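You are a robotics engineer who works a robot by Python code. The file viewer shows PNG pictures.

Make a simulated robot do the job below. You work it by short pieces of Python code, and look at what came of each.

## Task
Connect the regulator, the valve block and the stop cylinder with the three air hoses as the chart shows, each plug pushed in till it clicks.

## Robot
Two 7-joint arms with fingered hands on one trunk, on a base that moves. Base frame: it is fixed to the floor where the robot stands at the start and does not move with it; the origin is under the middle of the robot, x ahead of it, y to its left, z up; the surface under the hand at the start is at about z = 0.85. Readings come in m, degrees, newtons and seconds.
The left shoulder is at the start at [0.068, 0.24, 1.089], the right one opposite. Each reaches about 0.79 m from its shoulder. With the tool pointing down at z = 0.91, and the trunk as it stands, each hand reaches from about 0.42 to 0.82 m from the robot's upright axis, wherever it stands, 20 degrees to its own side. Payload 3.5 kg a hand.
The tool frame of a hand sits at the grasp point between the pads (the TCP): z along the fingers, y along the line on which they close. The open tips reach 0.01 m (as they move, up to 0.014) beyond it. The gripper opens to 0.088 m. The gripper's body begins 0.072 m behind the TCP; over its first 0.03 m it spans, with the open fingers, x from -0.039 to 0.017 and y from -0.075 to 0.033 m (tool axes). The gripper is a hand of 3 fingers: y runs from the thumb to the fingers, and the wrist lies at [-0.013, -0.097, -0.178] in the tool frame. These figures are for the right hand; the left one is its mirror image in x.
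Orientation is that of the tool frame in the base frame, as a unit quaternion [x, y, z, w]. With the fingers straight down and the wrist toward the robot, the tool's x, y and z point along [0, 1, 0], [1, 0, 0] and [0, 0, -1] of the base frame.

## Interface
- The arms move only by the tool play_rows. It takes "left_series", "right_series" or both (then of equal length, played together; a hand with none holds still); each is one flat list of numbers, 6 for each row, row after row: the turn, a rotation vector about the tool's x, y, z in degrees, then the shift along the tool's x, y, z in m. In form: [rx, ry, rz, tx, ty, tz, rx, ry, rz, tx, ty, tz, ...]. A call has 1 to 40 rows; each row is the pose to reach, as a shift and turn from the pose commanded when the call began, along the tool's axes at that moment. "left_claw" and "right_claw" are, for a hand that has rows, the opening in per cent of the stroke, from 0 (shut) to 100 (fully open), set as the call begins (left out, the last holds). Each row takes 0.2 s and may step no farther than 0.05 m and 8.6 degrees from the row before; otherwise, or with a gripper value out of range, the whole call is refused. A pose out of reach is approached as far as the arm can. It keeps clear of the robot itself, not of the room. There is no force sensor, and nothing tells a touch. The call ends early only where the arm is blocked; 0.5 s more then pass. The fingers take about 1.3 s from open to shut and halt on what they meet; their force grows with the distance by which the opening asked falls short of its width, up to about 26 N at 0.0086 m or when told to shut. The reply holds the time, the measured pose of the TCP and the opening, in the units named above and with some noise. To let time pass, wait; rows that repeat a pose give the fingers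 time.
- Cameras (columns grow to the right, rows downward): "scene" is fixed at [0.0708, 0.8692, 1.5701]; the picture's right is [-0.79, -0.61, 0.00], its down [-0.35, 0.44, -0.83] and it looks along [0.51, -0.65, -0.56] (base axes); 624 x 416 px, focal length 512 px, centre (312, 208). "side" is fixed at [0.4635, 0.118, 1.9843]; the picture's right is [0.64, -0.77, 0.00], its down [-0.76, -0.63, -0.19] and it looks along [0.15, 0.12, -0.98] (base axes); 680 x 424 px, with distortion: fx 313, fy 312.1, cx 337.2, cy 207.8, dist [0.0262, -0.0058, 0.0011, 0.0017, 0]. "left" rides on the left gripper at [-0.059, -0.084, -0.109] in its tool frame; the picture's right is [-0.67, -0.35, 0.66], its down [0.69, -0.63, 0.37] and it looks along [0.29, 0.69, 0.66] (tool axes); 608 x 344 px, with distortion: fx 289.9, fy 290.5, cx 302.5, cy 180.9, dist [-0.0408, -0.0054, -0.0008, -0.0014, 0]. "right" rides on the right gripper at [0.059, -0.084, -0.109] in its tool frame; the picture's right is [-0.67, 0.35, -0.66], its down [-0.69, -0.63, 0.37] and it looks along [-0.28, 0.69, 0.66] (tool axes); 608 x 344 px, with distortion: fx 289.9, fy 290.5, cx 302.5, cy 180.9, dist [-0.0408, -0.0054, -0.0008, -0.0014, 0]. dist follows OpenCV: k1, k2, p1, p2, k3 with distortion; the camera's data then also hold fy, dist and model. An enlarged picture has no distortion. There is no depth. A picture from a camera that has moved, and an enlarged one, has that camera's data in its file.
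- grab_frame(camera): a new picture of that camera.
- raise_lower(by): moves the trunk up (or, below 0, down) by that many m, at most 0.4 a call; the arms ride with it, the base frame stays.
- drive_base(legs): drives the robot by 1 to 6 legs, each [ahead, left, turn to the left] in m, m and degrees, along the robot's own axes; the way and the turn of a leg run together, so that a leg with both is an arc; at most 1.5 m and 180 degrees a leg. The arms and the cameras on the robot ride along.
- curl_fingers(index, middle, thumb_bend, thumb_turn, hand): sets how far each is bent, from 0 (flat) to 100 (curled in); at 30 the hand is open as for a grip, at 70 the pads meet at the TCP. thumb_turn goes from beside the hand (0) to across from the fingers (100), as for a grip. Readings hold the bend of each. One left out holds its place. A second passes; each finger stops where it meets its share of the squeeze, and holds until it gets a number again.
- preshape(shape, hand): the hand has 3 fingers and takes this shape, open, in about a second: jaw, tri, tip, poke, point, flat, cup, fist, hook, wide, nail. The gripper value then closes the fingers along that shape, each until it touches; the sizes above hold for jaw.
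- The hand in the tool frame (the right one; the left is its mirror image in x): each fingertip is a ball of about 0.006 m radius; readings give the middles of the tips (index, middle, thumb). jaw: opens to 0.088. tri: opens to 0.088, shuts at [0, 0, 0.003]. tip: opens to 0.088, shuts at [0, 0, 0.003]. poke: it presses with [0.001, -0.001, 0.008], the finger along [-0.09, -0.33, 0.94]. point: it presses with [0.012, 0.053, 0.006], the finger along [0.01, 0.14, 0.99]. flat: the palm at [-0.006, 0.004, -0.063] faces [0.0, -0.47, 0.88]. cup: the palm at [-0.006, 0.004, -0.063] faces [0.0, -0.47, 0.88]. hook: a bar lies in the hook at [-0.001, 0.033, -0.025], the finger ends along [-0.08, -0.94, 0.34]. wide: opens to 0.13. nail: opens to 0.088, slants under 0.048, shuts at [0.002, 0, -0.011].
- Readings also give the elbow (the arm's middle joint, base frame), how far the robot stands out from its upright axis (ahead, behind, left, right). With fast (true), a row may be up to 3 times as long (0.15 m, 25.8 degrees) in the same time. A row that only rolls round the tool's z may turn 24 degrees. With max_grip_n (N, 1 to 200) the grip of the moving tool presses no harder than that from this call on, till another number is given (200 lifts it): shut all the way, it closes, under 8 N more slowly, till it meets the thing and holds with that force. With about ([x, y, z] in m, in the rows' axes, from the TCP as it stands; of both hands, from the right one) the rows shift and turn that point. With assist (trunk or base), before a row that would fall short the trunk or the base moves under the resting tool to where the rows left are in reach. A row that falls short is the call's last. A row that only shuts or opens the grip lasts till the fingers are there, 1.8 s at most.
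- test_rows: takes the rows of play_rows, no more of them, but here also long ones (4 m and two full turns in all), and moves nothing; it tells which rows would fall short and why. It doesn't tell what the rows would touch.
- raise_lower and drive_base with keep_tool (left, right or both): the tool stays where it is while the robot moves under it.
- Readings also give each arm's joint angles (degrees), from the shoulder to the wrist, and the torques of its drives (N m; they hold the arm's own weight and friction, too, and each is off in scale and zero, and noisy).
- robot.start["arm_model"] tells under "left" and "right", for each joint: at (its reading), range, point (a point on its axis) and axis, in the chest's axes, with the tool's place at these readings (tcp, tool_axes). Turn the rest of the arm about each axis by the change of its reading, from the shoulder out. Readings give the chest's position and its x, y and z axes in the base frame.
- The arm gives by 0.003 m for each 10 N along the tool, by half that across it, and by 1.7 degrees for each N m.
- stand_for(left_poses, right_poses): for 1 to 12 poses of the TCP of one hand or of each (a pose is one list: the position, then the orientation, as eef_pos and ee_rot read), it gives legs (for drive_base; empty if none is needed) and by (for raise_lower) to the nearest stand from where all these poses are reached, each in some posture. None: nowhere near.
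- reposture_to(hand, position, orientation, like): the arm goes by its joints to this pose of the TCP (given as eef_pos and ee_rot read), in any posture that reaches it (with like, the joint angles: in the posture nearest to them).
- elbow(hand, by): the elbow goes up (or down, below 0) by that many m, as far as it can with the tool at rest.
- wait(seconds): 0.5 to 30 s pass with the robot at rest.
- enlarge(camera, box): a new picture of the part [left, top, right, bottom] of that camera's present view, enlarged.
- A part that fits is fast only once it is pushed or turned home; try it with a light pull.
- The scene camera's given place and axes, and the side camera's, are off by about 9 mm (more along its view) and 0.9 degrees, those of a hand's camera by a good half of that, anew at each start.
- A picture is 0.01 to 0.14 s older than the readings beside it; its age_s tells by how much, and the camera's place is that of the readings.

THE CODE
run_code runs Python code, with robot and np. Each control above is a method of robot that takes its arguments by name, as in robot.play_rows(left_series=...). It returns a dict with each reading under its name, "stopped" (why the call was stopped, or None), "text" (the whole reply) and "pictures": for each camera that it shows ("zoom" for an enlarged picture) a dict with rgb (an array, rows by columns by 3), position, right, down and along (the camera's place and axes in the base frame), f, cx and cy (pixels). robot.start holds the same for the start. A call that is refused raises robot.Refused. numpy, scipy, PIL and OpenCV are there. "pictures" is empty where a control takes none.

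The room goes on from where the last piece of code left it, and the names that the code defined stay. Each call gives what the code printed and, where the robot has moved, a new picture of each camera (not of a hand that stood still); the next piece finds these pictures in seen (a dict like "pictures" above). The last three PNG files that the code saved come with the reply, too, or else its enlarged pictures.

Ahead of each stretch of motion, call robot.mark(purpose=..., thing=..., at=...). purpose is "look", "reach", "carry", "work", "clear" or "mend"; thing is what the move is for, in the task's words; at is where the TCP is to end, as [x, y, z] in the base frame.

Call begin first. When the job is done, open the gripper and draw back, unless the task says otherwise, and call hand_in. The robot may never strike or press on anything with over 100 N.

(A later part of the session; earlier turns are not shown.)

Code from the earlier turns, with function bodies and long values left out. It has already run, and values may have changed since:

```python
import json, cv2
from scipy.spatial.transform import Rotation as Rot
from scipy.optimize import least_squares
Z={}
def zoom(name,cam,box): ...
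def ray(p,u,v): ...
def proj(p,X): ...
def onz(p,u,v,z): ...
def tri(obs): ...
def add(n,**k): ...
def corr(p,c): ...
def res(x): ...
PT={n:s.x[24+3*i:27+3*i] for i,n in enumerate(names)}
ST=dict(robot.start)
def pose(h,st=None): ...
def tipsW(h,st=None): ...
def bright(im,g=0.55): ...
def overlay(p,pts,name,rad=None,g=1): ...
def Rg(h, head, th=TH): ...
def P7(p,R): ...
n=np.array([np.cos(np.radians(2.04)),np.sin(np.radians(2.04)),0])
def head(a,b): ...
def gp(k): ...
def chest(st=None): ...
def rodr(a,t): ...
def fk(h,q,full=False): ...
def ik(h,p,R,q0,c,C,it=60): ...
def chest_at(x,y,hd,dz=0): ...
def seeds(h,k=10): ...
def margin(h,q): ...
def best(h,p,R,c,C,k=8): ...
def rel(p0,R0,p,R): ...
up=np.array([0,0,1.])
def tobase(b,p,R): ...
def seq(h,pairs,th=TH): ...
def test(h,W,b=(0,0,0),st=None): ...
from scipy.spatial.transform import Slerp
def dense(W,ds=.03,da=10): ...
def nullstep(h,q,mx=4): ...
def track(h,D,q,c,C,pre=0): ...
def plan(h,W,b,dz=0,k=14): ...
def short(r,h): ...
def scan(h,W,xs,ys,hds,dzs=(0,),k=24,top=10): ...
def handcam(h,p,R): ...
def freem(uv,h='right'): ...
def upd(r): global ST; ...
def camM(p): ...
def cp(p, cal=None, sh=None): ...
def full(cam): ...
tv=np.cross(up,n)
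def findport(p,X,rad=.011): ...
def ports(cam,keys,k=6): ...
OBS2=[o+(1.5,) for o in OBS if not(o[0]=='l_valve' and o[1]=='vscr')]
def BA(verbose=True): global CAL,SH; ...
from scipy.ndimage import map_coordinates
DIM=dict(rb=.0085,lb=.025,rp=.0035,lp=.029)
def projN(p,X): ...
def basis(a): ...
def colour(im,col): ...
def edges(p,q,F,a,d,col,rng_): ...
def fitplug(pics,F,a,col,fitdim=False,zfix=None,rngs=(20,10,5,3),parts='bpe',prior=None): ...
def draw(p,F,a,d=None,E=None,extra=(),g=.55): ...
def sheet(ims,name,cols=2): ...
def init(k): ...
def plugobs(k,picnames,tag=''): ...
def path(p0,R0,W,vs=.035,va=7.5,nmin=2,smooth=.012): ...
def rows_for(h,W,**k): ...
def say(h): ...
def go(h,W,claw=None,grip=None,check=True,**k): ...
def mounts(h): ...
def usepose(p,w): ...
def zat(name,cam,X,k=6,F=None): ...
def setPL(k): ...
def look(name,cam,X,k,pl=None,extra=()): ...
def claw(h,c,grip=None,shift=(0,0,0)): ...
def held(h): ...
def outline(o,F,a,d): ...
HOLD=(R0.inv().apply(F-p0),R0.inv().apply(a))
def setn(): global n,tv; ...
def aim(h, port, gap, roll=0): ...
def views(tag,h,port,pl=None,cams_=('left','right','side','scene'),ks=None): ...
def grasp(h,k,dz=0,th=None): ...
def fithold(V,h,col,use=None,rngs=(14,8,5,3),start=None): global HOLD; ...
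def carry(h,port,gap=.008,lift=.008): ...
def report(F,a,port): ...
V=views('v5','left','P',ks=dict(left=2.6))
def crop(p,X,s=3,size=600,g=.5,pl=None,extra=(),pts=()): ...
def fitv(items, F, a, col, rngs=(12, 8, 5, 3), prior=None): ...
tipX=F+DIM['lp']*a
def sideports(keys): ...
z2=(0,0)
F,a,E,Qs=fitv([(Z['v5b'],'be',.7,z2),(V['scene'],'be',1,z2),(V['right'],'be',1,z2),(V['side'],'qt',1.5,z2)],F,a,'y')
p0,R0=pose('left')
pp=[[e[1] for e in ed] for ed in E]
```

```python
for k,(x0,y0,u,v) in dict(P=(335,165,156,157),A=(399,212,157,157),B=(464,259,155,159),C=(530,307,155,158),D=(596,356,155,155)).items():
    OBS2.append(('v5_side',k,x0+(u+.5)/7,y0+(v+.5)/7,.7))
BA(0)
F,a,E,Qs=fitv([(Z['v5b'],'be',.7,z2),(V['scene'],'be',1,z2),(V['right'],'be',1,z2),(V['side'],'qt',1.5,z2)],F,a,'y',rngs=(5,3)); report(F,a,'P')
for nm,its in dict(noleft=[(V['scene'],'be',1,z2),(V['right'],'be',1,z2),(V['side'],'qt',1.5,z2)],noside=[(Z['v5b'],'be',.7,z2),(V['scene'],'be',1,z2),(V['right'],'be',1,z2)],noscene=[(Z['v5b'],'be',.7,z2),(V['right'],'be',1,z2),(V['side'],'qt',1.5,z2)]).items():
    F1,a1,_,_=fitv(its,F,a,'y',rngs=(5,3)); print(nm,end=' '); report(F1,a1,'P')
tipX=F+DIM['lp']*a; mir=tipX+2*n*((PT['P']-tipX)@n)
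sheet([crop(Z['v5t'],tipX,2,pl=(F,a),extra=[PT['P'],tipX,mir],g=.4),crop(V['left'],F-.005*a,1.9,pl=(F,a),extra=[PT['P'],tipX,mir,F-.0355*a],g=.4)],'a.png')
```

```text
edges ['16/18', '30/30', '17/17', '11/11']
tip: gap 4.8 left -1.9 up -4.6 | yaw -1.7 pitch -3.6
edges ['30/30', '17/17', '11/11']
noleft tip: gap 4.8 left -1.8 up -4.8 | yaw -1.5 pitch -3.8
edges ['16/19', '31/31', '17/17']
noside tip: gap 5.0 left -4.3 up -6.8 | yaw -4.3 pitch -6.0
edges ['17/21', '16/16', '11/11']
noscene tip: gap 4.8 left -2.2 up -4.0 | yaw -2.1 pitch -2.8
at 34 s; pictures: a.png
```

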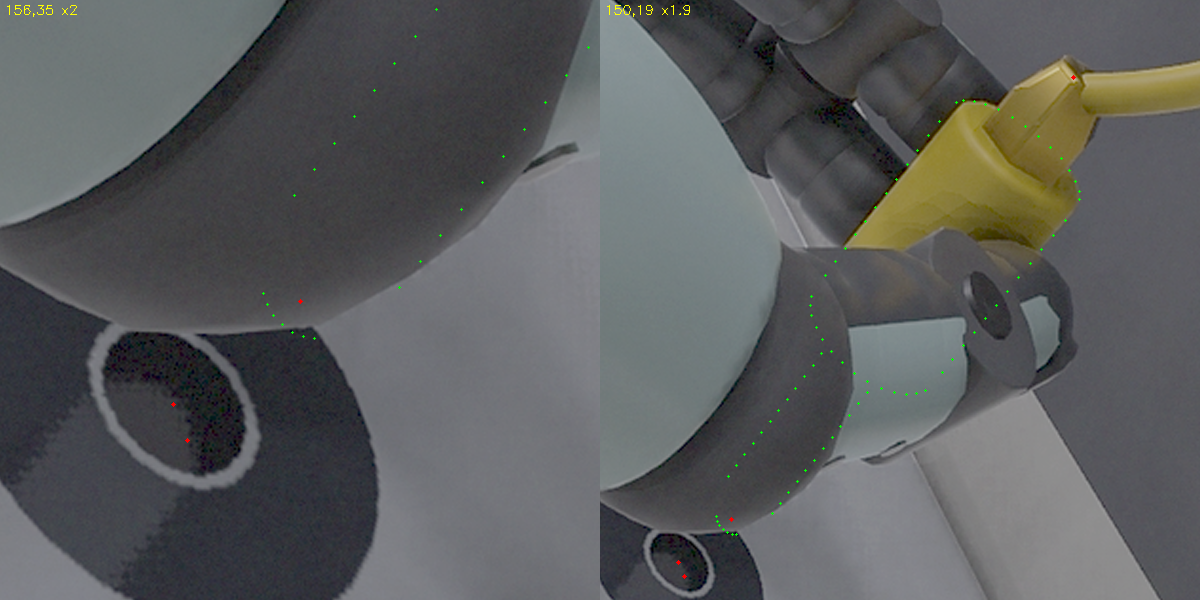

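```python
NS=30
def outline(o,F,a,d):
    w=o-F; wp=w-(w@a)*a; dist=np.linalg.norm(wp); e1=wp/dist; e2=np.cross(a,e1); P=[];Tg=[];K=[];Cn=[]
    for part,r,s0,s1 in(('b',d['rb'],-d['lb']+.002,-.002),('p',d['rp'],0.002,.015),('q',d['rp'],.015,d['lp']-.003)):
        ph=np.arccos(r/dist); s=np.linspace(s0,s1,NS if part=='b' else 12)[:,None]
        for sg in(1,-1):
            P.append(F+s*a+r*(np.cos(ph)*e1+sg*np.sin(ph)*e2)); Tg.append(a+0*s); K+=[part]*len(s); Cn.append(F+s*a)
    ph=np.arccos(d['rb']/dist)
    for s,sgn in((0,1),(-d['lb'],-1)):
        facing=((o-F-s*a)@a)*sgn>0
        t=(np.linspace(ph+.35,2*np.pi-ph-.35,14) if facing else np.linspace(-ph+.35,ph-.35,14))[:,None]
        P.append(F+s*a+d['rb']*(np.cos(t)*e1+np.sin(t)*e2)); Tg.append(-np.sin(t)*e1+np.cos(t)*e2); K+=['e']*14; Cn.append(F-a*d['lb']/2+0*t)
    t=(np.linspace(-.9,.9,7)+(np.pi if (w-d['lp']*a)@a>0 else 0))[:,None]
    P.append(F+d['lp']*a+.0019*(np.cos(t)*e1+np.sin(t)*e2)); Tg.append(-np.sin(t)*e1+np.cos(t)*e2); K+=['t']*7; Cn.append(F+(d['lp']-.004)*a+0*t)
    return np.concatenate(P),np.concatenate(Tg),np.array(K),np.concatenate(Cn)
def edges(p,q,F,a,d,col,rng_):
    P,Tg,K,Cn=outline(q['position'],F,a,d); u=projN(q,P); t=projN(q,P+1e-4*Tg)-u; t/=np.linalg.norm(t,axis=1)[:,None]
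    N=np.c_[-t[:,1],t[:,0]]; N*=np.sign(((u-projN(q,Cn))*N).sum(1))[:,None]
    if 'chan' not in p or p['chan'][0]!=col+'2':
        r,g,b=[p['rgb'][...,i].astype(np.float32) for i in range(3)]; c={'y':np.minimum(r,g)-b,'r':r-np.maximum(g,b),'b':b-r}[col]
        p['chan']=(col+'2',cv2.GaussianBlur(c,(0,0),.9),cv2.GaussianBlur(np.log((r+g+b)/3+12),(0,0),.9))
    _,cc,lum=p['chan']; H,W=cc.shape; s=np.arange(-rng_,rng_+.01,.25); out=[]; cm=max(15,np.percentile(cc,99.7))
    for i in range(len(u)):
        xy=u[i]+s[:,None]*N[i]
        if xy.min()<2 or xy[:,0].max()>W-3 or xy[:,1].max()>H-3: continue
        val=lambda im,o:map_coordinates(im,[xy[:,1]-.5+o*N[i,1],xy[:,0]-.5+o*N[i,0]],order=1)
        if K[i] in 'pqt': g=np.abs(val(lum,.6)-val(lum,-.6))/1.2; thr=.03
        else: g=-(val(cc,.6)-val(cc,-.6))/1.2/cm; thr=.06
        j=np.argmax(g*np.exp(-(s/rng_)**2*.7))
        if g[j]>thr and 1<j<len(s)-2:
            w=np.clip(g-.7*g[j],0,None)*(np.abs(s-s[j])<1.6); out.append((i,u[i]+(w@s)/w.sum()*N[i],N[i],K[i]))
    return out
def fitv(items,F,a,col,rngs=(2.,1.2,.7,.45),prior=None,quiet=False):
    # items: (picture, parts, sigma of that picture's offset in mm); search ranges in mm
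    F=np.array(F,float); a=np.array(a,float); Q0=[cp(it[0]) for it in items]; sc=[q['f']/np.linalg.norm(q['position']-F)/1e3 for q in Q0]; m=len(items); off=np.zeros((m,2))
    def Qo(o): return [dict(q,cx=q['cx']+d[0]*k,cy=q['cy']+d[1]*k) for q,d,k in zip(Q0,o,sc)]
    for rg in rngs:
        E=[[e for e in edges(it[0],q,F,a,DIM,col,max(2.2,rg*k)) if e[3] in it[1]] for it,q,k in zip(items,Qo(off),sc)]; e1,e2=basis(a)
        A=[(np.array([e[0] for e in ed],int),np.array([e[1] for e in ed]).reshape(-1,2),np.array([e[2] for e in ed]).reshape(-1,2),np.array([max(.6,k*(.25 if e[3] in 'et' else .06)) for e in ed])) for ed,k in zip(E,sc)]
        def un(x): aa=a+x[3]*e1+x[4]*e2; return F+x[:3],aa/np.linalg.norm(aa),x[5:].reshape(m,2)
        def f(x):
            FF,aa,o=un(x); r=[]
            for q,(I,XY,N,sg) in zip(Qo(o),A):
                z=((projN(q,outline(q['position'],FF,aa,DIM)[0])[I]-XY)*N).sum(1)/sg; c=max(1,rg*2); r.append(np.sign(z)*c*np.sqrt(np.log1p((z/c)**2)))
            r+=[x[:3]/.02,x[3:5]/.3]+[o[i]/items[i][2] for i in range(m)]+([prior(FF,aa)] if prior else [])
            return np.concatenate(r)
        s=least_squares(f,np.r_[np.zeros(5),off.ravel()],x_scale=[.001]*3+[.03]*2+[1]*(2*m)); F,a,off=un(s.x)
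    k=0;txt=[]
    for ed in E: rr=s.fun[k:k+len(ed)]; k+=len(ed); txt.append(f'{(np.abs(rr)<1.2).sum()}/{len(ed)}')
    cov=np.linalg.inv(s.jac.T@s.jac)[:5,:5]; J=np.c_[np.eye(3),DIM['lp']*e1,DIM['lp']*e2]
    if not quiet: print('edges',txt,'off',off.round(1).tolist(),'tip sd',np.sqrt(np.diag(J@cov@J.T)).round(5)*1e3)
    return F,a,E
IT=[(Z['v5b'],'be',.25),(V['scene'],'be',.4),(V['right'],'be',.3),(V['side'],'qt',.3)]
F,a,E=fitv(IT,F,a,'y'); report(F,a,'P')
for i in range(4):
    F1,a1,_=fitv(IT[:i]+IT[i+1:],F,a,'y'); report(F1,a1,'P')
def show(IT,F,a,E,port,name='a.png'):
    ims=[]
    for it,ed in zip(IT,E):
        q=cp(it[0]); k=q['f']/np.linalg.norm(q['position']-F)/1e3
        ims.append(crop(it[0],F,max(1,8/k),pl=(F,a),pts=[e[1] for e in ed],extra=[PT[port]] if port else [],g=1 if it[0]['cam']=='side' else .55))
    sheet(ims,name)
show(IT,F,a,E,'P')
```

```text
edges ['33/38', '41/53', '21/25', '23/24'] off [[-0.0, -0.0], [-0.0, 0.2], [0.2, 0.1], [-0.1, 0.1]] tip sd [0.19 0.26 0.36]
tip: gap 4.6 left -2.5 up -3.0 | yaw -2.2 pitch -0.8
edges ['43/53', '22/26', '23/24'] off [[0.0, -0.0], [0.0, 0.1], [-0.1, 0.0]] tip sd [0.26 0.29 0.57]
tip: gap 4.6 left -2.3 up -4.0 | yaw -2.2 pitch -2.1
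edges ['33/38', '20/25', '23/23'] off [[0.0, 0.0], [0.2, 0.0], [-0.1, 0.2]] tip sd [0.2  0.27 0.39]
tip: gap 4.7 left -2.5 up -2.8 | yaw -2.1 pitch -0.6
edges ['40/40', '37/53', '21/23'] off [[-0.2, -0.1], [-1.0, -0.1], [-0.6, 0.4]] tip sd [0.21 0.28 0.4 ]
tip: gap 3.9 left -2.2 up -3.0 | yaw 0.8 pitch 2.3
edges ['33/38', '41/53', '22/27'] off [[-0.0, -0.1], [-0.0, 0.1], [0.2, -0.1]] tip sd [0.22 0.52 0.59]
tip: gap 4.6 left -2.8 up -3.4 | yaw -2.5 pitch -1.2
at 34 s; pictures: a.png
```

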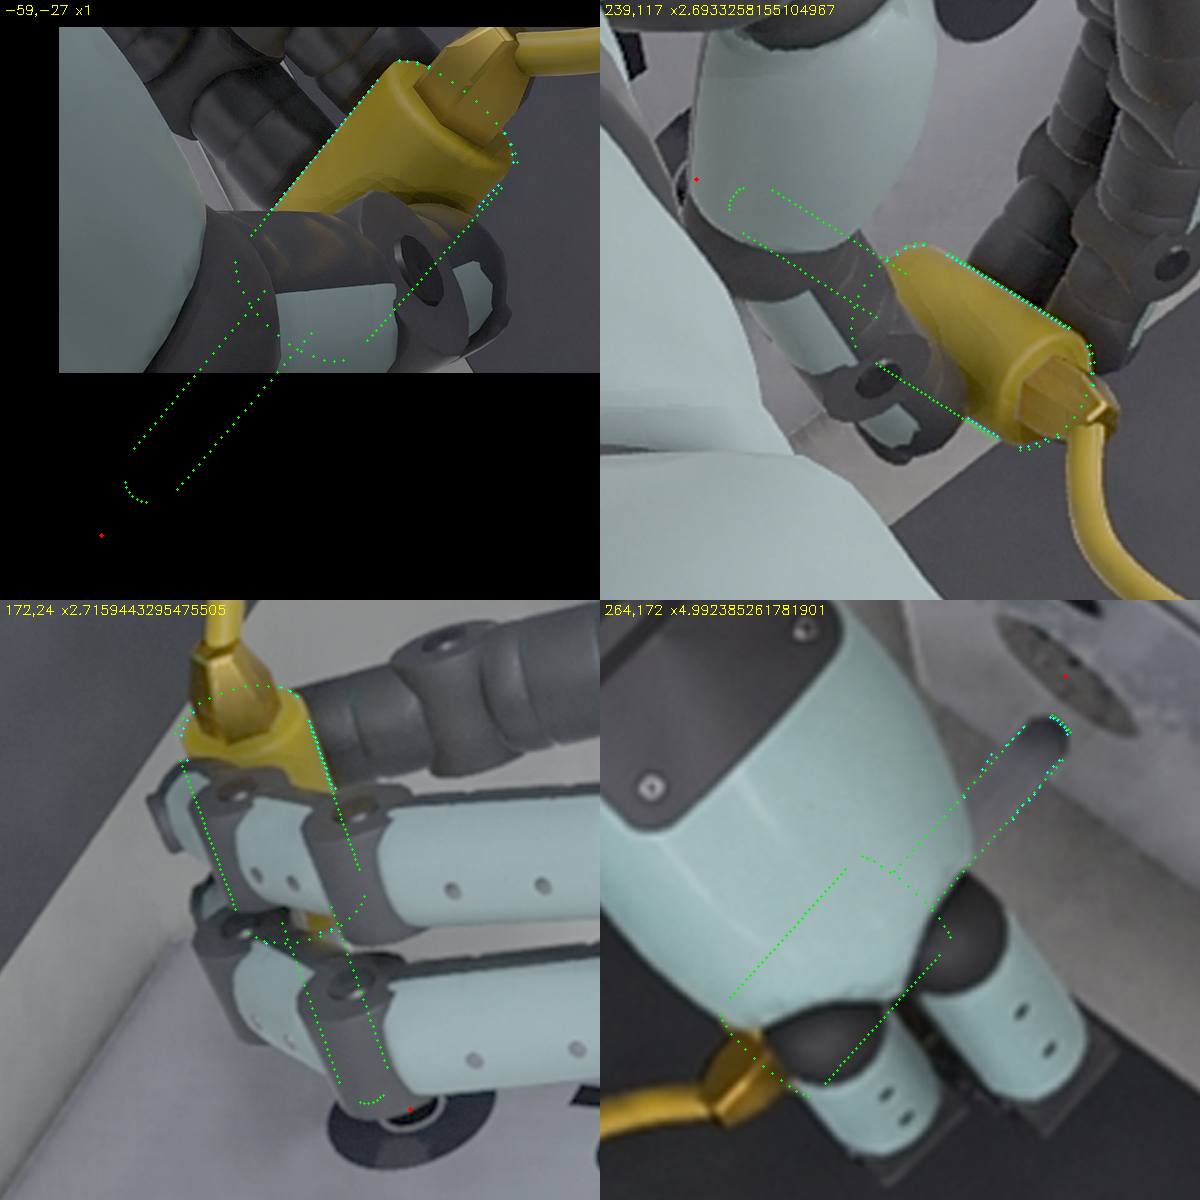

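```python
def sethold(h,F,a):
    global HOLD
    p0,R0=pose(h); HOLD=(R0.inv().apply(F-p0),R0.inv().apply(a))
sethold('left',F,a); print(HOLD)
for g in(-.02,-.03,-.04,-.05):
    p,R=aim('left','P',g); print(g,short(test('left',[(p,R)]),'left'), ik('left',p,R,ST['left_joint angles'],*chest()))
p,R=aim('left','O',-.036); print('O',short(test('left',[aim('left','P',.05),aim('left','O',.05),(p,R)]),'left'), ik('left',p,R,ST['left_joint angles'],*chest()))
for q4 in(2,10,20,30,40,60):
    q=np.array(ST['left_joint angles']); q[3]=q4; pts=fk('left',q,True)[2]; print(q4,np.linalg.norm(pts[5]-pts[1]))
```

```text
(array([ 0.0161, -0.0034,  0.0052]), array([ 0.9927, -0.0572,  0.1061]))
-0.02 ok (array([ 98.278 ,  21.0666, -69.7024,  11.2175, 150.6877, -93.0194, -60.2446]), np.float64(0.002235510689309855))
-0.03 row 1 (row 1: the arm is stretched; short by 0.016 m and 1.0 degrees; the last pose is in reach with the trunk moved by -0.15 m; w (array([ 99.2118,  18.5931, -77.1676,   5.5172, 159.356 , -94.382 , -62.6242]), np.float64(0.013490151283965496))
-0.04 row 1 (row 1: the arm is stretched; short by 0.026 m and 1.0 degrees; the last pose is in reach with the trunk moved by -0.05 m; w (array([ 99.039 ,  20.5524, -81.7632,   9.3   , 162.    , -90.9484, -63.1378]), np.float64(0.02049451569585907))
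-0.05 row 1 (row 1: the arm is stretched; short by 0.036 m and 1.0 degrees; the last pose is in reach with the trunk moved by -0.1 m; wi (array([ 98.8394,  20.5995, -81.4644,   9.3   , 161.8094, -89.8988, -63.7833]), np.float64(0.02850899874649801))
O row 3 (row 3: the arm is stretched; short by 0.034 m and 0.0 degrees; the last pose is in reach with the trunk moved by -0.1 m; wi (array([  91.0711,   43.95  ,  -73.0574,   19.    ,  160.8797, -104.0747,  -68.7159]), np.float64(0.03314043366034059))
2 0.587874831979927
10 0.5897599052548833
20 0.5880787226959541
30 0.5819249655420254
40 0.571345566210773
60 0.5372657876659848
at 34 s; pictures: scene, side
```

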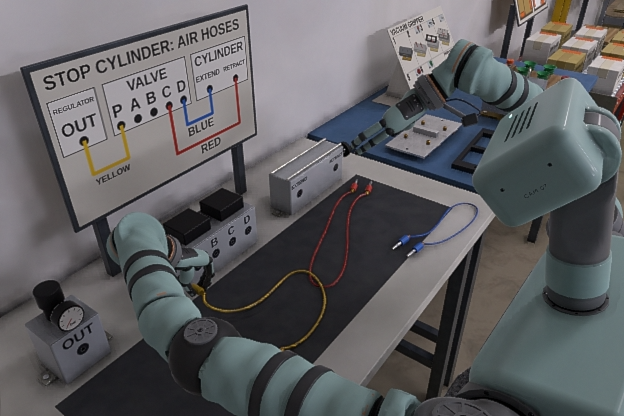

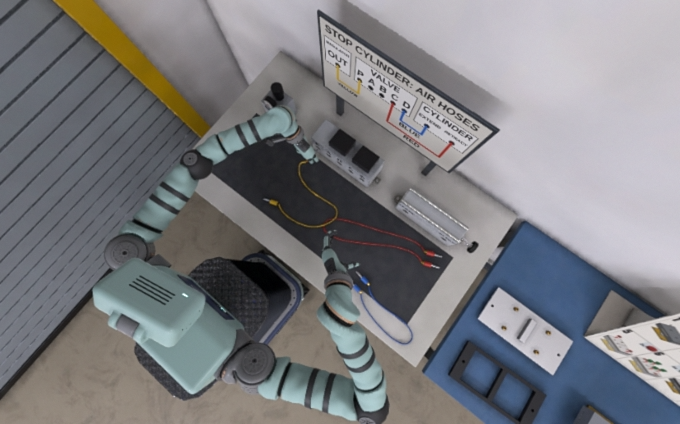

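```python
HOLDN={'left':(np.array([.0175,-.002,.0045]),np.array([.995,-.05,.08])/np.linalg.norm([.995,-.05,.08]))}
HOLDN['right']=tuple(v*[-1,1,1] for v in HOLDN['left'])
def aimN(h,port,gap):
    global HOLD
    s=HOLD; HOLD=HOLDN[h]; o=aim(h,port,gap); HOLD=s; return o
def seq2(h,pairs):
    W=[]
    for k,port in pairs:
        p,R=grasp(h,k); pi,Ri=aimN(h,port,-.036)
        W+=[(p+.05*up,R),(p,R),(p+.05*up,R),aimN(h,port,.03),(pi,Ri),(pi-.03*n+.04*up,Ri)]
    return W
pi,Ri=aim('left','P',-.036)
W=[aim('left','P',.012),(pi,Ri),(pi-.03*n+.04*up,Ri)]+seq2('left',[('y2','O')]); D=dense(W)
for b in[(.07,.35,0),(.07,.4,0),(.085,.35,0),(.085,.4,0),(.085,.44,0),(.1,.4,0),(.1,.4,8)]:
    Q,bad=track('left',D,np.array(ST['left_joint angles']),*chest_at(*b),pre=5)
    print(b,round(bad,4),round(min(margin('left',a_) for a_ in Q)),Q.min(0).round(),Q.max(0).round(), short(test('left',W,(b[0]-.0252,b[1]-.3495,0)),'left') if b[2]==0 else '')
```

```text
(0.07, 0.35, 0) 0.0018 2 [  70.   32.  -90.   23.   78. -129.  -59.] [106.  81. -38. 135. 147. -56. 170.] ok
(0.07, 0.4, 0) 0.005 2 [  81.   26.  -99.   39.   81. -124.  -42.] [111.  50. -48. 125. 126. -77. 170.] ok
(0.085, 0.35, 0) 0.008 2 [  76.   36.  -90.   52.   82. -127.  -39.] [108.  58. -46. 135. 128. -77. 170.] ok
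(0.085, 0.4, 0) 0.0093 2 [  81.   30.  -95.   49.   82. -124.  -38.] [117.  51. -49. 127. 125. -76. 170.] ok
(0.085, 0.44, 0) 0.0069 2 [  86.   25.  -96.   44.   81. -120.  -38.] [121.  45. -52. 121. 124. -74. 170.] ok
(0.1, 0.4, 0) 0.0144 2 [  82.   34.  -99.   57.   82. -124.  -34.] [123.  52. -51. 130. 125. -75. 170.] ok
(0.1, 0.4, 8) 0.003 2 [  82.   16.  -97.   35.   77. -119.  -53.] [120.  67. -47. 129. 144. -53. 170.]
at 34 s; pictures: scene, side
```

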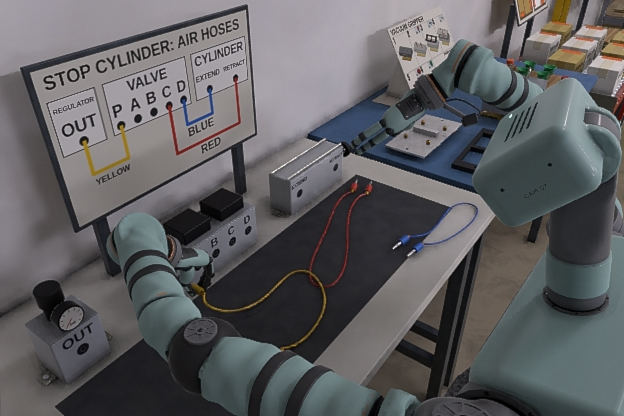

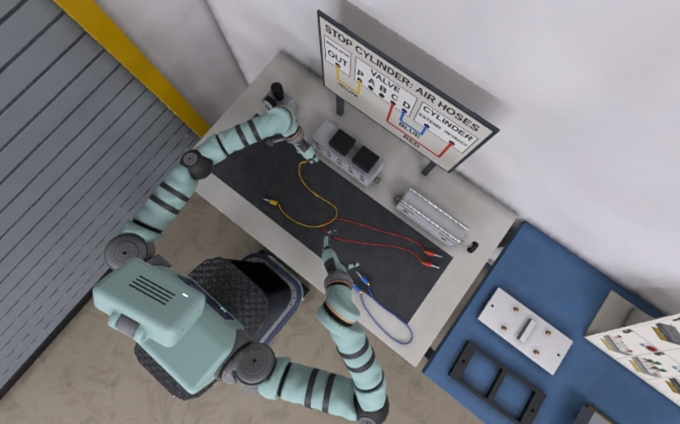

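```python
def testat(h,W,b):
    x,y,hd=ST['robot x, y, heading']; Rz=Rot.from_euler('z',hd-b[2],degrees=True)
    return short(test(h,[(Rz.apply(p-[b[0],b[1],0])+[x,y,0],Rz*R) for p,R in W]),h)
for b in[(.08,.4,5),(.09,.4,10),(.09,.44,10),(.1,.42,15),(.11,.44,15),(.1,.38,12),(.12,.42,20)]:
    Q,bad=track('left',D,np.array(ST['left_joint angles']),*chest_at(*b),pre=5)
    print(b,round(bad,4),round(min(margin('left',a_) for a_ in Q)),Q.min(0).round(),Q.max(0).round(),testat('left',W,b))
```

```text
(0.08, 0.4, 5) 0.0002 2 [  78.   16.  -94.   27.   78. -121.  -55.] [115.  69. -43. 128. 143. -57. 170.] ok
(0.09, 0.4, 10) 0.0056 15 [ 92.   7. -59.  17. 126. -90. -53.] [100.  22. -52.  54. 129. -82. -36.] row 2 (row 2: the arm is stretched; short by 0.004 m and 0.0 degrees; another posture of the arm reaches the last pose; with assis
(0.09, 0.44, 10) 0.0146 17 [ 95.   5. -61.  19. 126. -86. -50.] [100.  17. -55.  49. 129. -80. -36.] row 2 (row 2: the arm is stretched; short by 0.014 m and 0.0 degrees; another posture of the arm reaches the last pose; with assis
(0.1, 0.42, 15) 0.0221 3 [ 96.  -4. -61.   5. 128. -89. -58.] [105.  12. -54.  44. 132. -82. -39.] row 2, 8 (row 2: the arm is stretched; short by 0.022 m and 0.0 degrees; another posture of the arm reaches the last pose; with as
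(0.11, 0.44, 15) 0.017 17 [ 97.  -0. -63.  19. 127. -85. -50.] [102.  11. -57.  47. 130. -79. -37.] row 2 (row 2: the arm is stretched; short by 0.015 m and 0.0 degrees; another posture of the arm reaches the last pose; with assis
(0.1, 0.38, 12) 0.0043 5 [  81.    5.  -95.   11.   78. -118.  -61.] [117.  62. -49. 127. 143. -58. 167.] ok
(0.12, 0.42, 20) 0.0244 2 [ 99.  -9. -63.   4. 130. -89. -59.] [107.   6. -57.  43. 137. -81. -40.] row 2, 8 (row 2: the arm is stretched; short by 0.023 m and 0.0 degrees; another posture of the arm reaches the last pose; with as
at 34 s; pictures: scene, side
```

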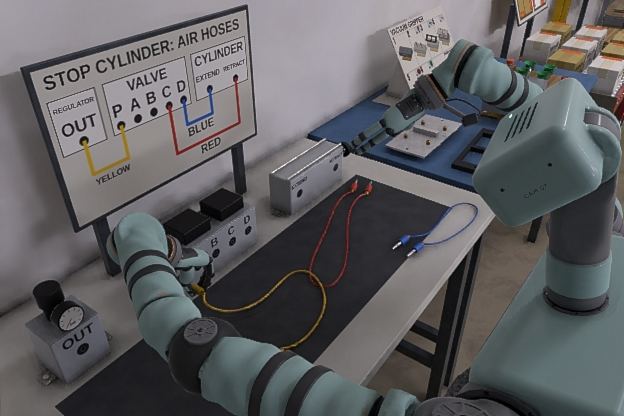

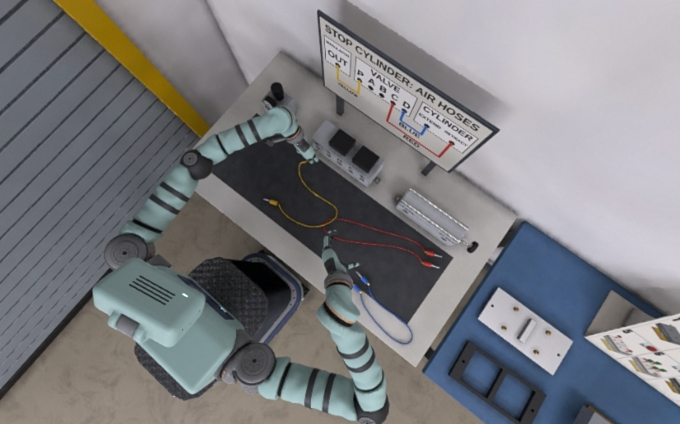

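```python
print(testat('left',W,(.078,.38,0)))
r=go('left',[aim('left','P',.012)],nmin=3)
r=upd(robot.drive_base(legs=[[.053,.03,0]],keep_tool='left')); say('left'); print(ST['robot x, y, heading'])
def measure(tag,h,port,col,parts=None,own=5):
    o='right' if h=='left' else 'left'; F,a=held(h)
    ports(o,'OPABCD' if port in 'OP' else 'PABCDER'); BA(0)
    V={h:zat(tag+h,h,F-.012*a,own),'tip':zat(tag+'tip',h,(F+DIM['lp']*a+PT[port])/2,4.5)}
    for c in(o,'side','scene'): V[c]=zat(tag+c,c,F,6)
    return V
V=measure('v6','left','P','y'); F,a=held('left')
sheet([draw(q,F,a,extra=[PT['P']]) for q in V.values() if q is not None],'a.png')
```

```text
ok
left t 34.6 pos [0.6846 0.4453 0.9039] open 0.01 q [ 92.  38. -68.  50. 140. -81. -46.] tips [[-0.007, 0.0091, 0.0032], [0.0095, 0.0083, 0.0029], [-0.0005, -0.0128, 0.0021]]
  err mm [-1.5238  1.269  -0.2344] deg [ 0.4086 -0.2108 -0.1666] 3 rows
left t 36.6 pos [0.6818 0.442  0.9049] open 0.01 q [ 91.  45. -70.  73. 133. -71. -35.] tips [[-0.007, 0.0091, 0.0032], [0.0095, 0.0083, 0.0029], [-0.0005, -0.0128, 0.0021]]
[0.084, 0.3776, 0.3]
O 5.7 0.011; P 5.1 0.0109; A 5.3 0.0109; B 5.3 0.0109; C 5.7 0.011; D 5.4 0.011;
at 37 s; pictures: scene, right, left, side, a.png
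```

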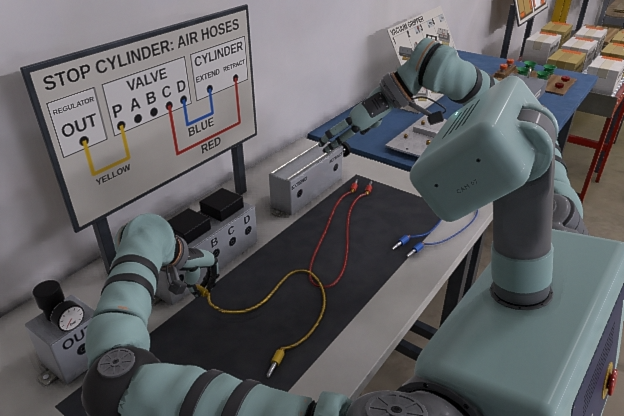

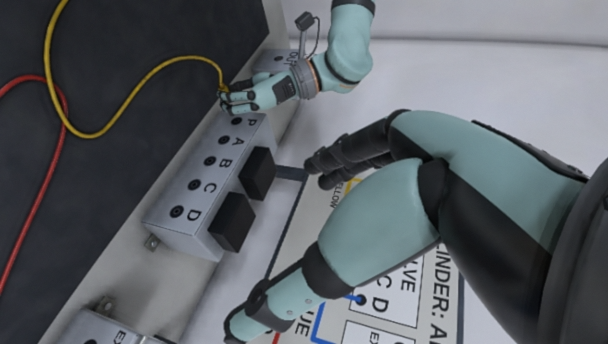

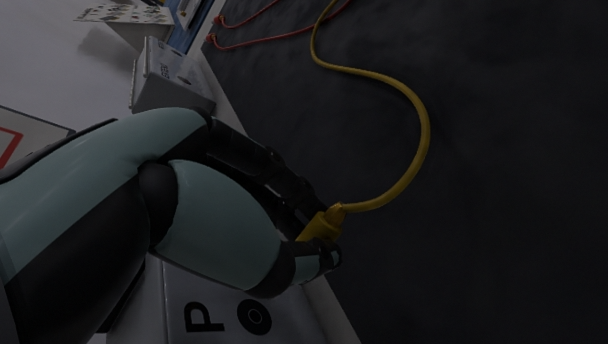

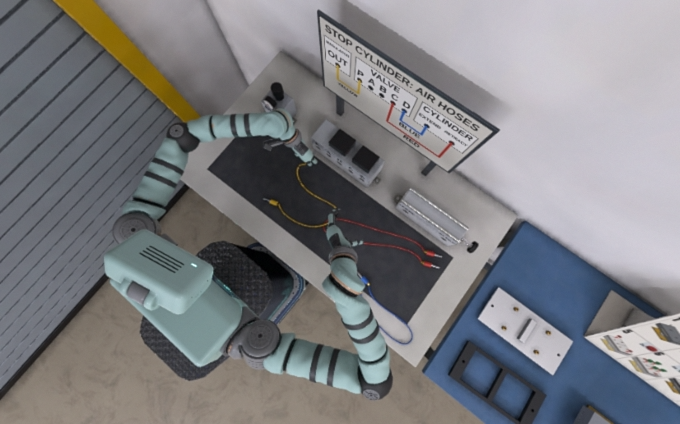

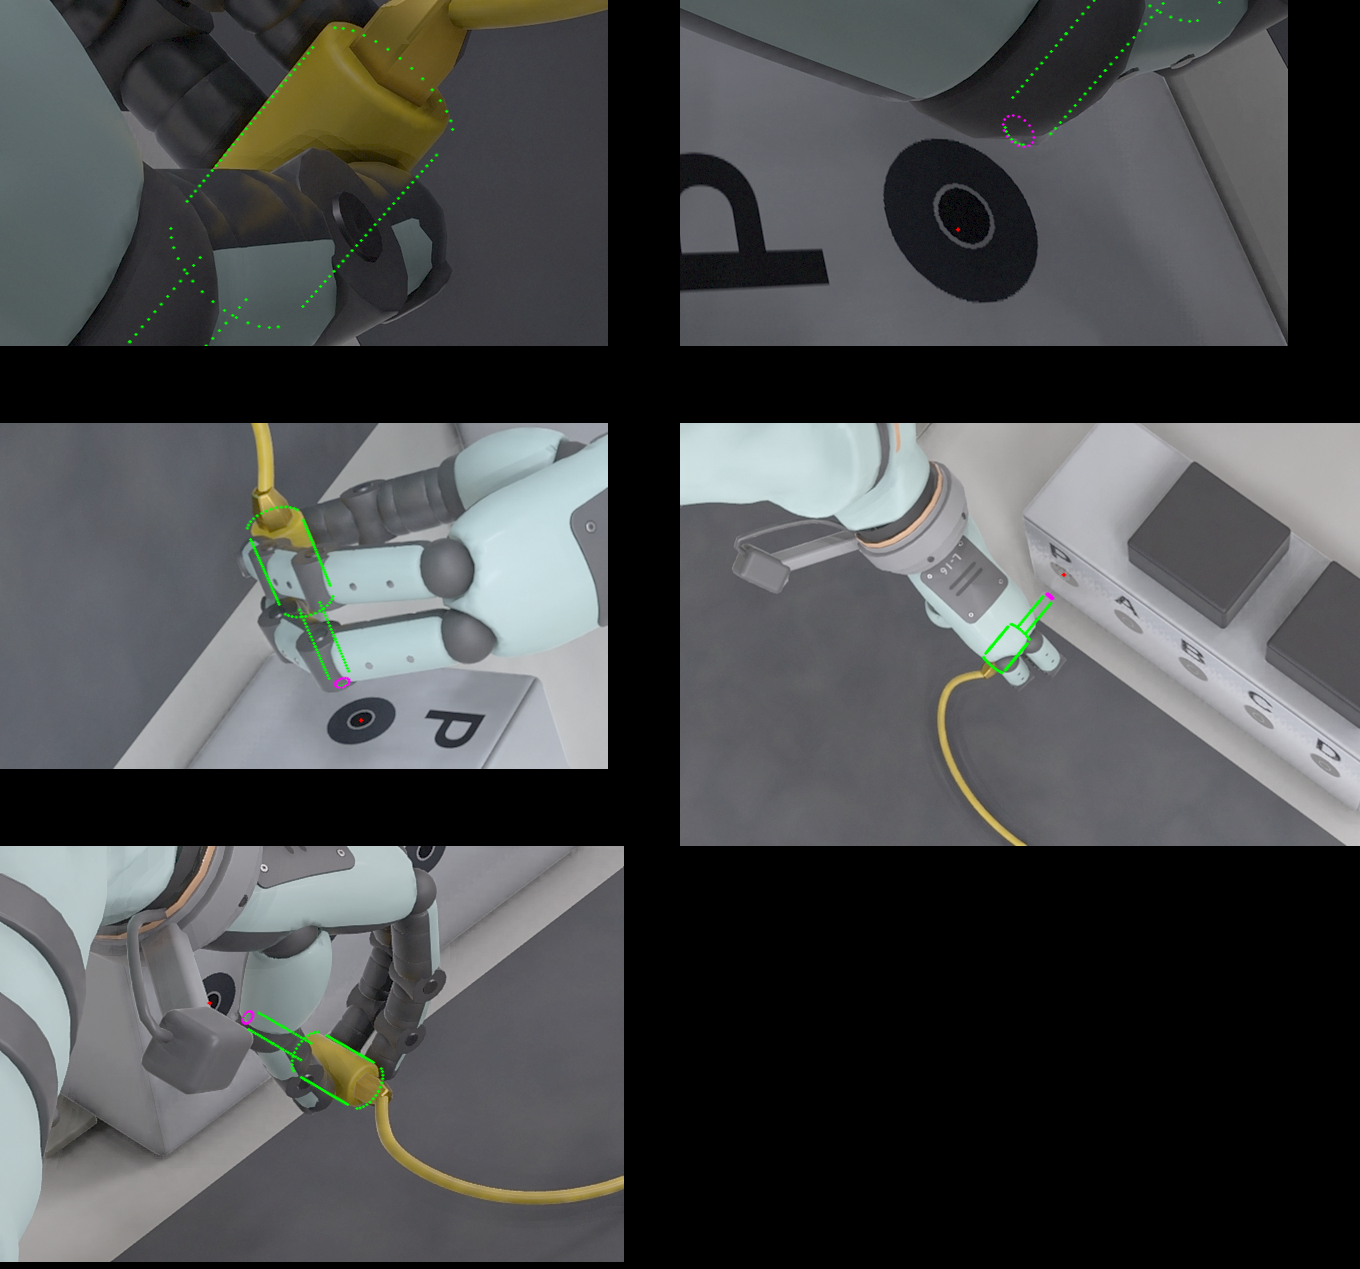

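```python
SIGP=.0008
def findport2(p,X,rmm=3.5):
    q=cp(p); an=np.linspace(0,2*np.pi,120,endpoint=False)[:,None]; dirs=np.cos(an)*tv+np.sin(an)*up
    k=q['f']/np.linalg.norm(q['position']-X)/1e3
    g=cv2.GaussianBlur(np.log(p['rgb'].astype(np.float32).mean(2)+10),(0,0),max(.7,.12*k))
    rings=[projN(q,X+r*dirs) for r in(.0104,.0113,.0033,.0041,.0050)]
    def score(o):
        v=[map_coordinates(g,[(r[:,1]+o[1]-.5),(r[:,0]+o[0]-.5)],order=1,mode='nearest') for r in rings]
        return np.clip(v[1]-v[0],-.1,.7).mean()+.6*np.clip(np.minimum(v[3]-v[2],v[3]-v[4]),-.1,.7).mean()
    o=np.zeros(2)
    for rg,m in((rmm,21),(.4,9),(.1,5)):
        G=[o+np.array([i,j])*k for i in np.linspace(-rg,rg,m) for j in np.linspace(-rg,rg,m)]; S_=np.array([score(x) for x in G])
        o=G[int(S_.argmax())]
    return proj(q,X)+o,o/k,S_.max()
def ownport(name,port):
    u,o,s=findport2(Z[name],PT[port]); print('own port offset mm',o.round(2),'score',round(s,2))
    if s>.12: OBS2.append((name,port,u[0],u[1],1.0)); BA(0)
ownport('v6tip','P')
IT=[(V['left'],'be',.3),(V['scene'],'be',.4),(V['right'],'be',.3),(V['side'],'qt',.3)]
F,a,E=fitv(IT,F,a,'y'); report(F,a,'P'); sethold('left',F,a); print(HOLD)
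show(IT+[(V['tip'],)],F,a,E+[[]],'P')
```

```text
own port offset mm [ 0.85 -1.95] score 1.12
edges ['31/31', '38/49', '17/19', '15/15'] off [[-0.1, -0.1], [-0.3, -0.1], [-0.1, 0.0], [-0.1, 0.1]] tip sd [0.2  0.28 0.41]
tip: gap 15.6 left -0.5 up 1.1 | yaw 0.9 pitch 0.1
(array([ 0.0165, -0.0042,  0.0051]), array([ 0.9916, -0.0784,  0.1029]))
at 37 s; pictures: a.png
```

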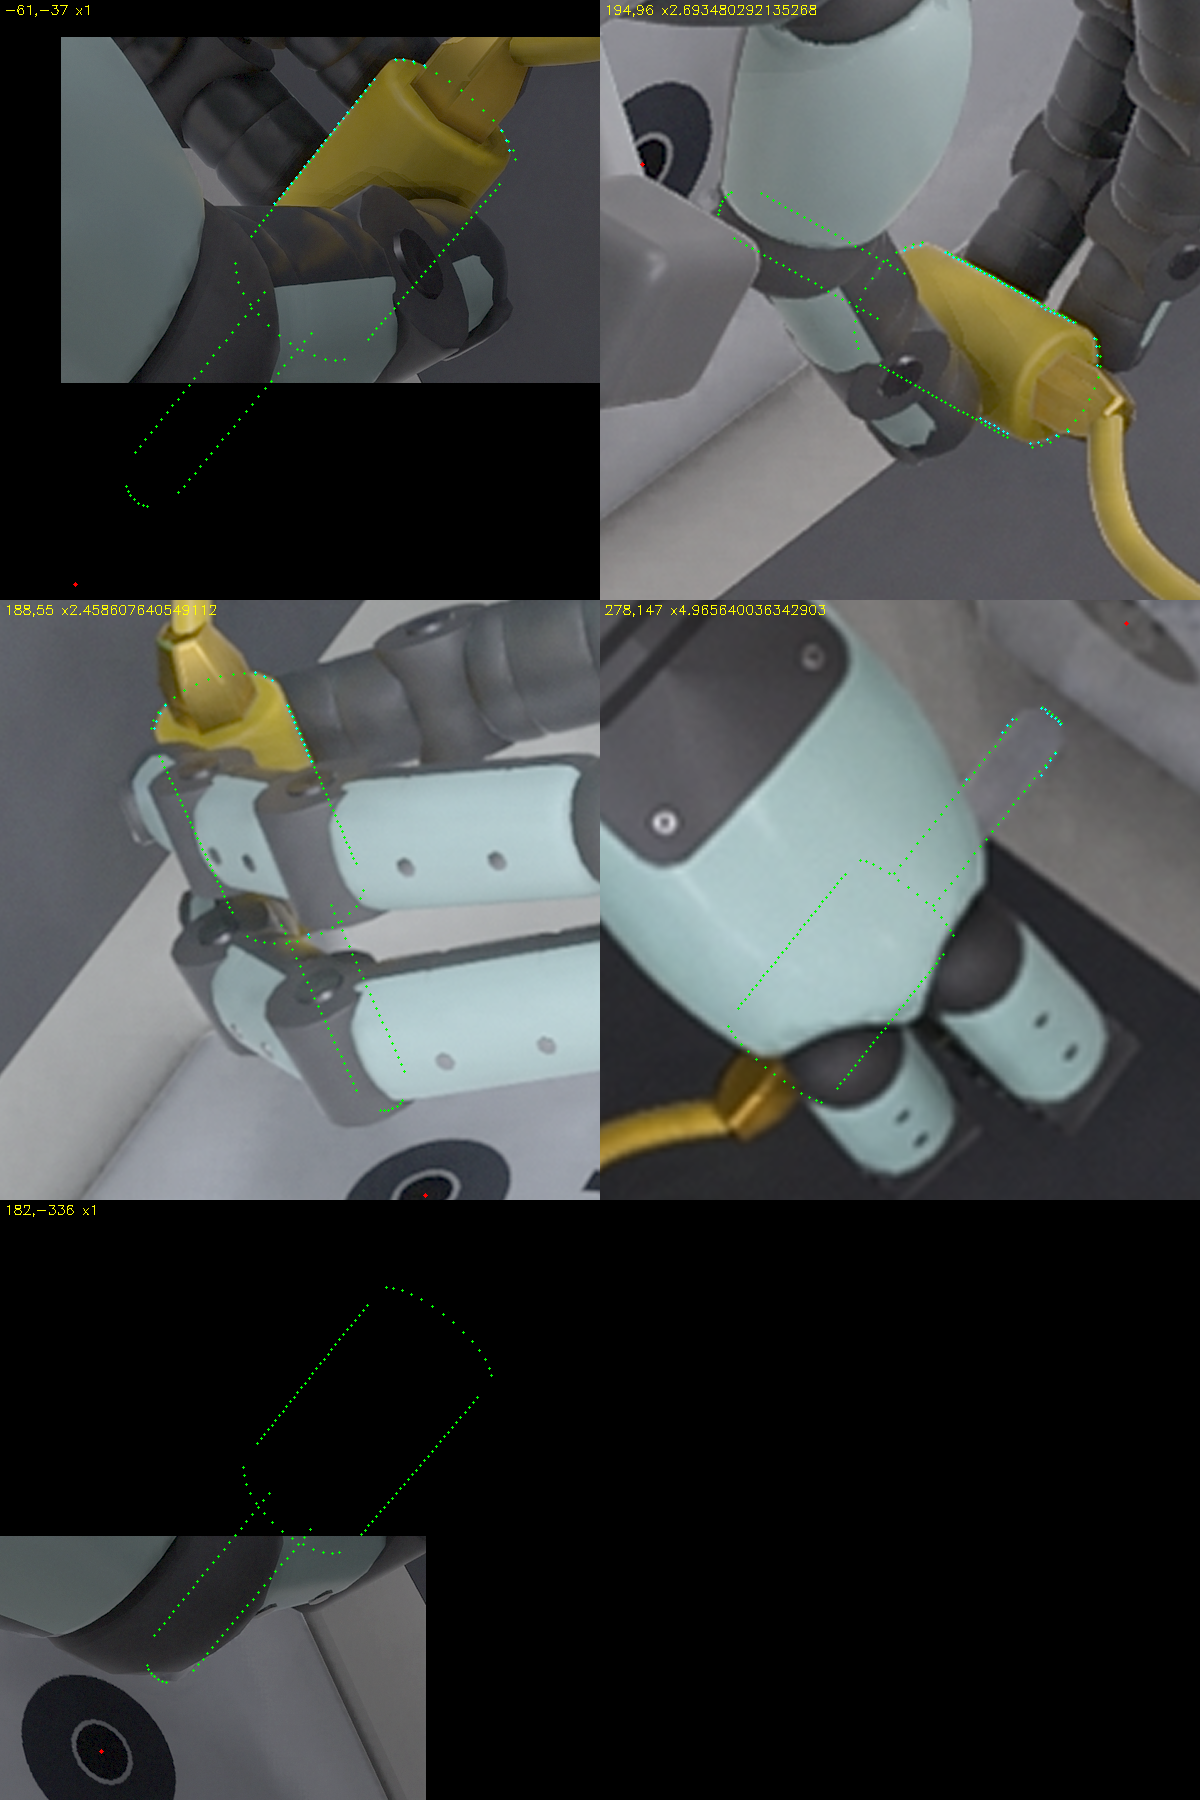

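```python
robot.mark(purpose='work',thing='yellow hose plug into valve port P',at=list(map(float,aim('left','P',-.03)[0])))
r=go('left',[aim('left','P',.002)],nmin=4)
def show(IT,F,a,E,port,name='a.png',tip=None):
    ims=[]
    for it,ed in zip(IT,E):
        q=cp(it[0]); k=q['f']/np.linalg.norm(q['position']-F)/1e3; own=k>7
        ims.append(crop(it[0],F-.012*a if own else F+.004*a,1.2 if own else 6/k,size=450,pl=(F,a),pts=[e[1] for e in ed],extra=[PT[port]] if port else [],g=1 if it[0]['cam']=='side' else .55))
    if tip is not None: ims.append(crop(tip,F+DIM['lp']*a,1.8,size=450,pl=(F,a),extra=[PT[port]],g=.45))
    sheet(ims,name,3)
def check(tag,h,port,col,parts={}):
    global V,F,a,IT
    o='right' if h=='left' else 'left'
    V=measure(tag,h,port,col); F,a=held(h)
    if V['tip'] is not None: ownport(tag+'tip',port)
    P_={h:'be',o:'be','scene':'be','side':'qt',**parts}
    IT=[(V[c],P_[c],.4 if c=='scene' else .3) for c in(h,'scene',o,'side') if V[c] is not None and P_[c]]
    F,a,E=fitv(IT,F,a,col); report(F,a,port); sethold(h,F,a); print(HOLD)
    show(IT,F,a,E,port,tip=V['tip'])
check('v7','left','P','y')
```

```text
left t 37.7 pos [0.6965 0.4467 0.904 ] open 0.0099 q [ 91.  43. -69.  67. 135. -74. -39.] tips [[-0.0054, 0.0098, 0.0039], [0.01, 0.0079, 0.0036], [-0.0005, -0.0128, 0.0021]]
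  err mm [1.2254 2.9309 0.1338] deg [ 0.0127 -0.1563 -0.2334] 4 rows
O 2.9 0.0109; P none; A 2.3 0.0109; B 2.2 0.0109; C 2.3 0.0109; D 2.0 0.0109; 
own port offset mm [0.6 1.2] score 0.62
edges ['9/10', '39/50', '20/21', '29/30'] off [[-0.2, 0.1], [-0.1, -0.1], [-0.1, 0.0], [-0.3, 0.2]] tip sd [0.21 0.26 0.43]
tip: gap 1.6 left 0.3 up -0.4 | yaw -0.1 pitch -0.7
(array([ 0.0158, -0.0018,  0.0054]), array([ 0.9897, -0.0814,  0.1181]))
at 38 s; pictures: scene, left, side, a.png
```

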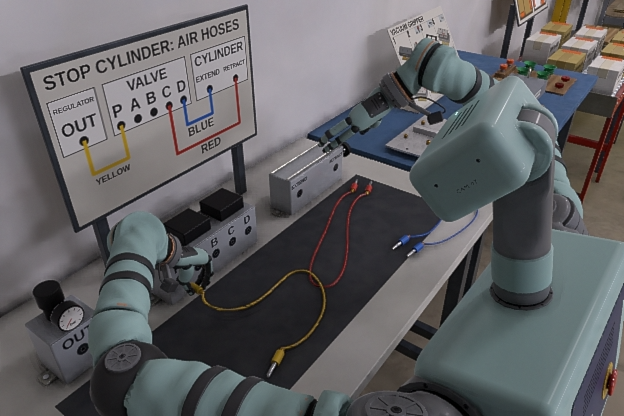

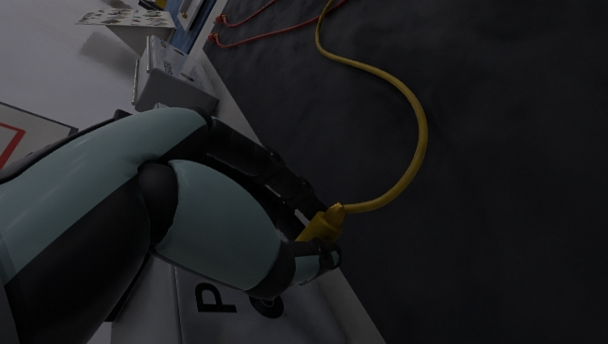

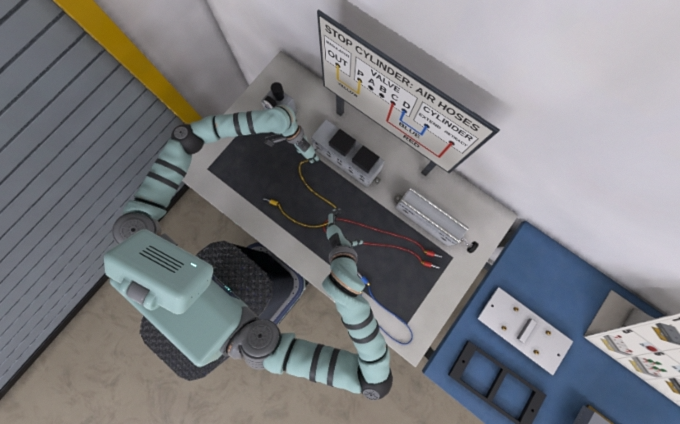

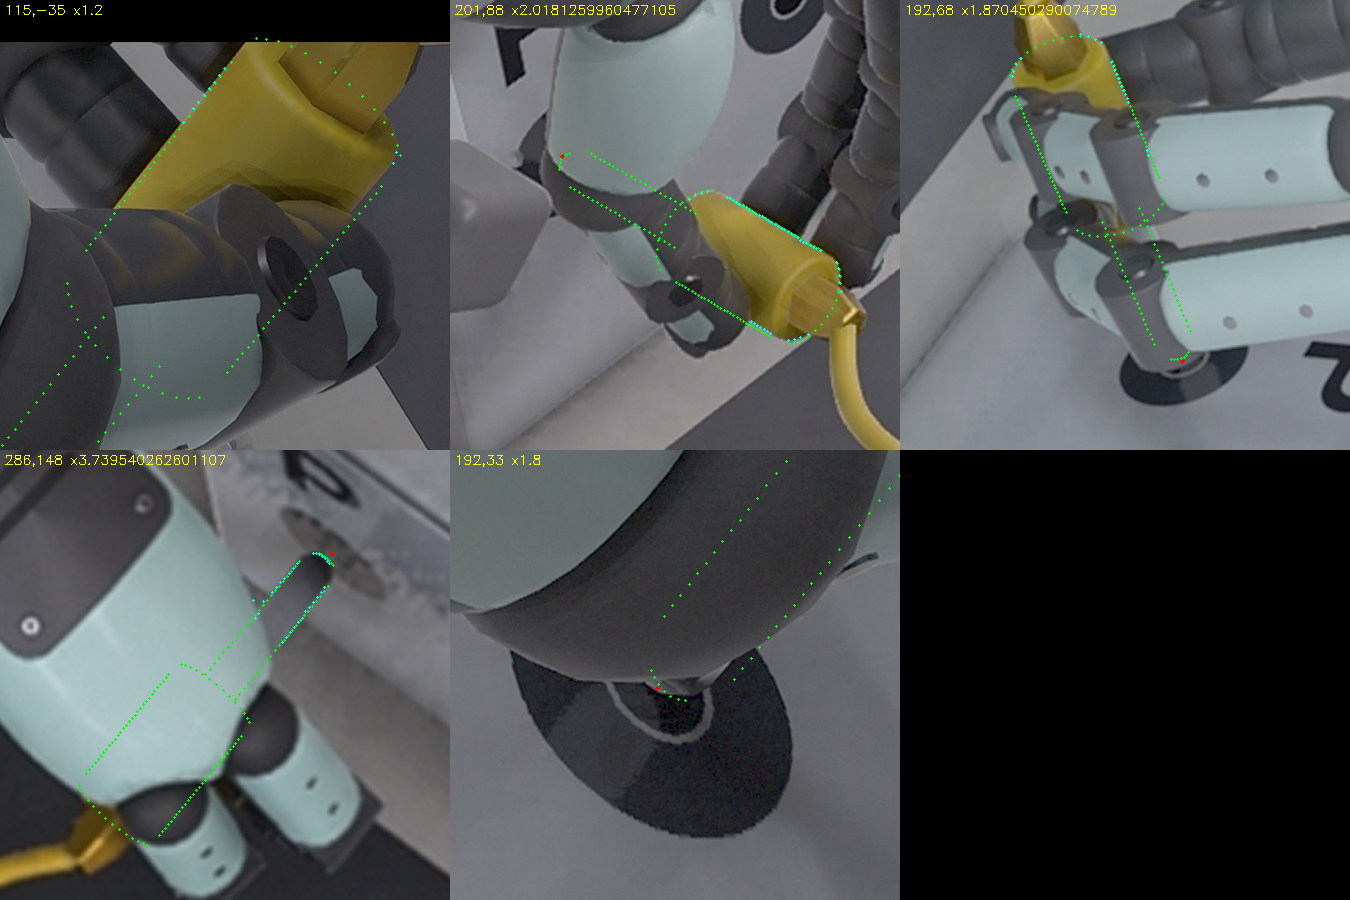

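```python
def nudge(h,d,N=5,claw=None,grip=None,first=None):
    p,R=pose(h); d=np.array(d,float); rows=[]
    s=np.linspace(0,1,N+1)[1:]; s=.5*s+.5*(s*s*(3-2*s))
    for x in s: rows+=[0,0,0]+list(map(float,R.inv().apply(d*x+(first if first is not None else 0))))
    A={h+'_series':rows}
    if claw is not None: A[h+'_claw']=claw
    if grip is not None: A['max_grip_n']=grip
    t0=np.array(ST[h+'_joint torques']); r=upd(robot.play_rows(**A)); say(h)
    dp=pose(h)[0]-p; print('  moved n/left/up mm',np.round([dp@n*1e3,dp@tv*1e3,dp[2]*1e3],1),'force n/left/up',force(h,t0))
    return r
def force(h,t0):
    c,C=chest(); a_,Ra,pts,ax=fk(h,ST[h+'_joint angles'],True); J=(C@np.cross(ax,a_-pts).T).T
    w=np.array([1,1,1,1.5,4,4,6]); f=np.linalg.lstsq(J*w[:,None],(np.array(ST[h+'_joint torques'])-t0)*w,rcond=None)[0]
    return np.round([f@n,f@tv,f[2]],1)
T0=np.array(ST['left_joint torques'])
nudge('left',.014*n,N=6,first=-.0002*tv+.0003*up)
check('v8','left','P','y',dict(side='p'))
```

```text
left t 39.3 pos [0.709  0.447  0.9036] open 0.0099 q [ 91.  40. -68.  61. 136. -76. -41.] tips [[-0.0054, 0.0098, 0.0039], [0.0086, 0.0082, 0.0034], [-0.0005, -0.0128, 0.0021]]
  moved n/left/up mm [12.5 -0.2 -0.4] force n/left/up [ 3.1  0.5 -0.1]
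O 2.9 0.0109; P none; A 2.7 0.0109; B 2.8 0.0108; C 2.7 0.0109; D 2.5 0.0109; 
own port offset mm [0.8 0.9] score 0.34
edges ['32/38', '40/52', '17/19', '7/10'] off [[0.1, -0.1], [-0.3, 0.3], [0.4, -0.2], [0.3, 0.2]] tip sd [0.24 0.38 0.5 ]
tip: gap -10.7 left -2.0 up -2.4 | yaw -2.0 pitch -2.7
(array([ 0.0158, -0.0008,  0.0062]), array([ 0.9873, -0.0474,  0.152 ]))
at 39 s; pictures: scene, left, side, a.png
```

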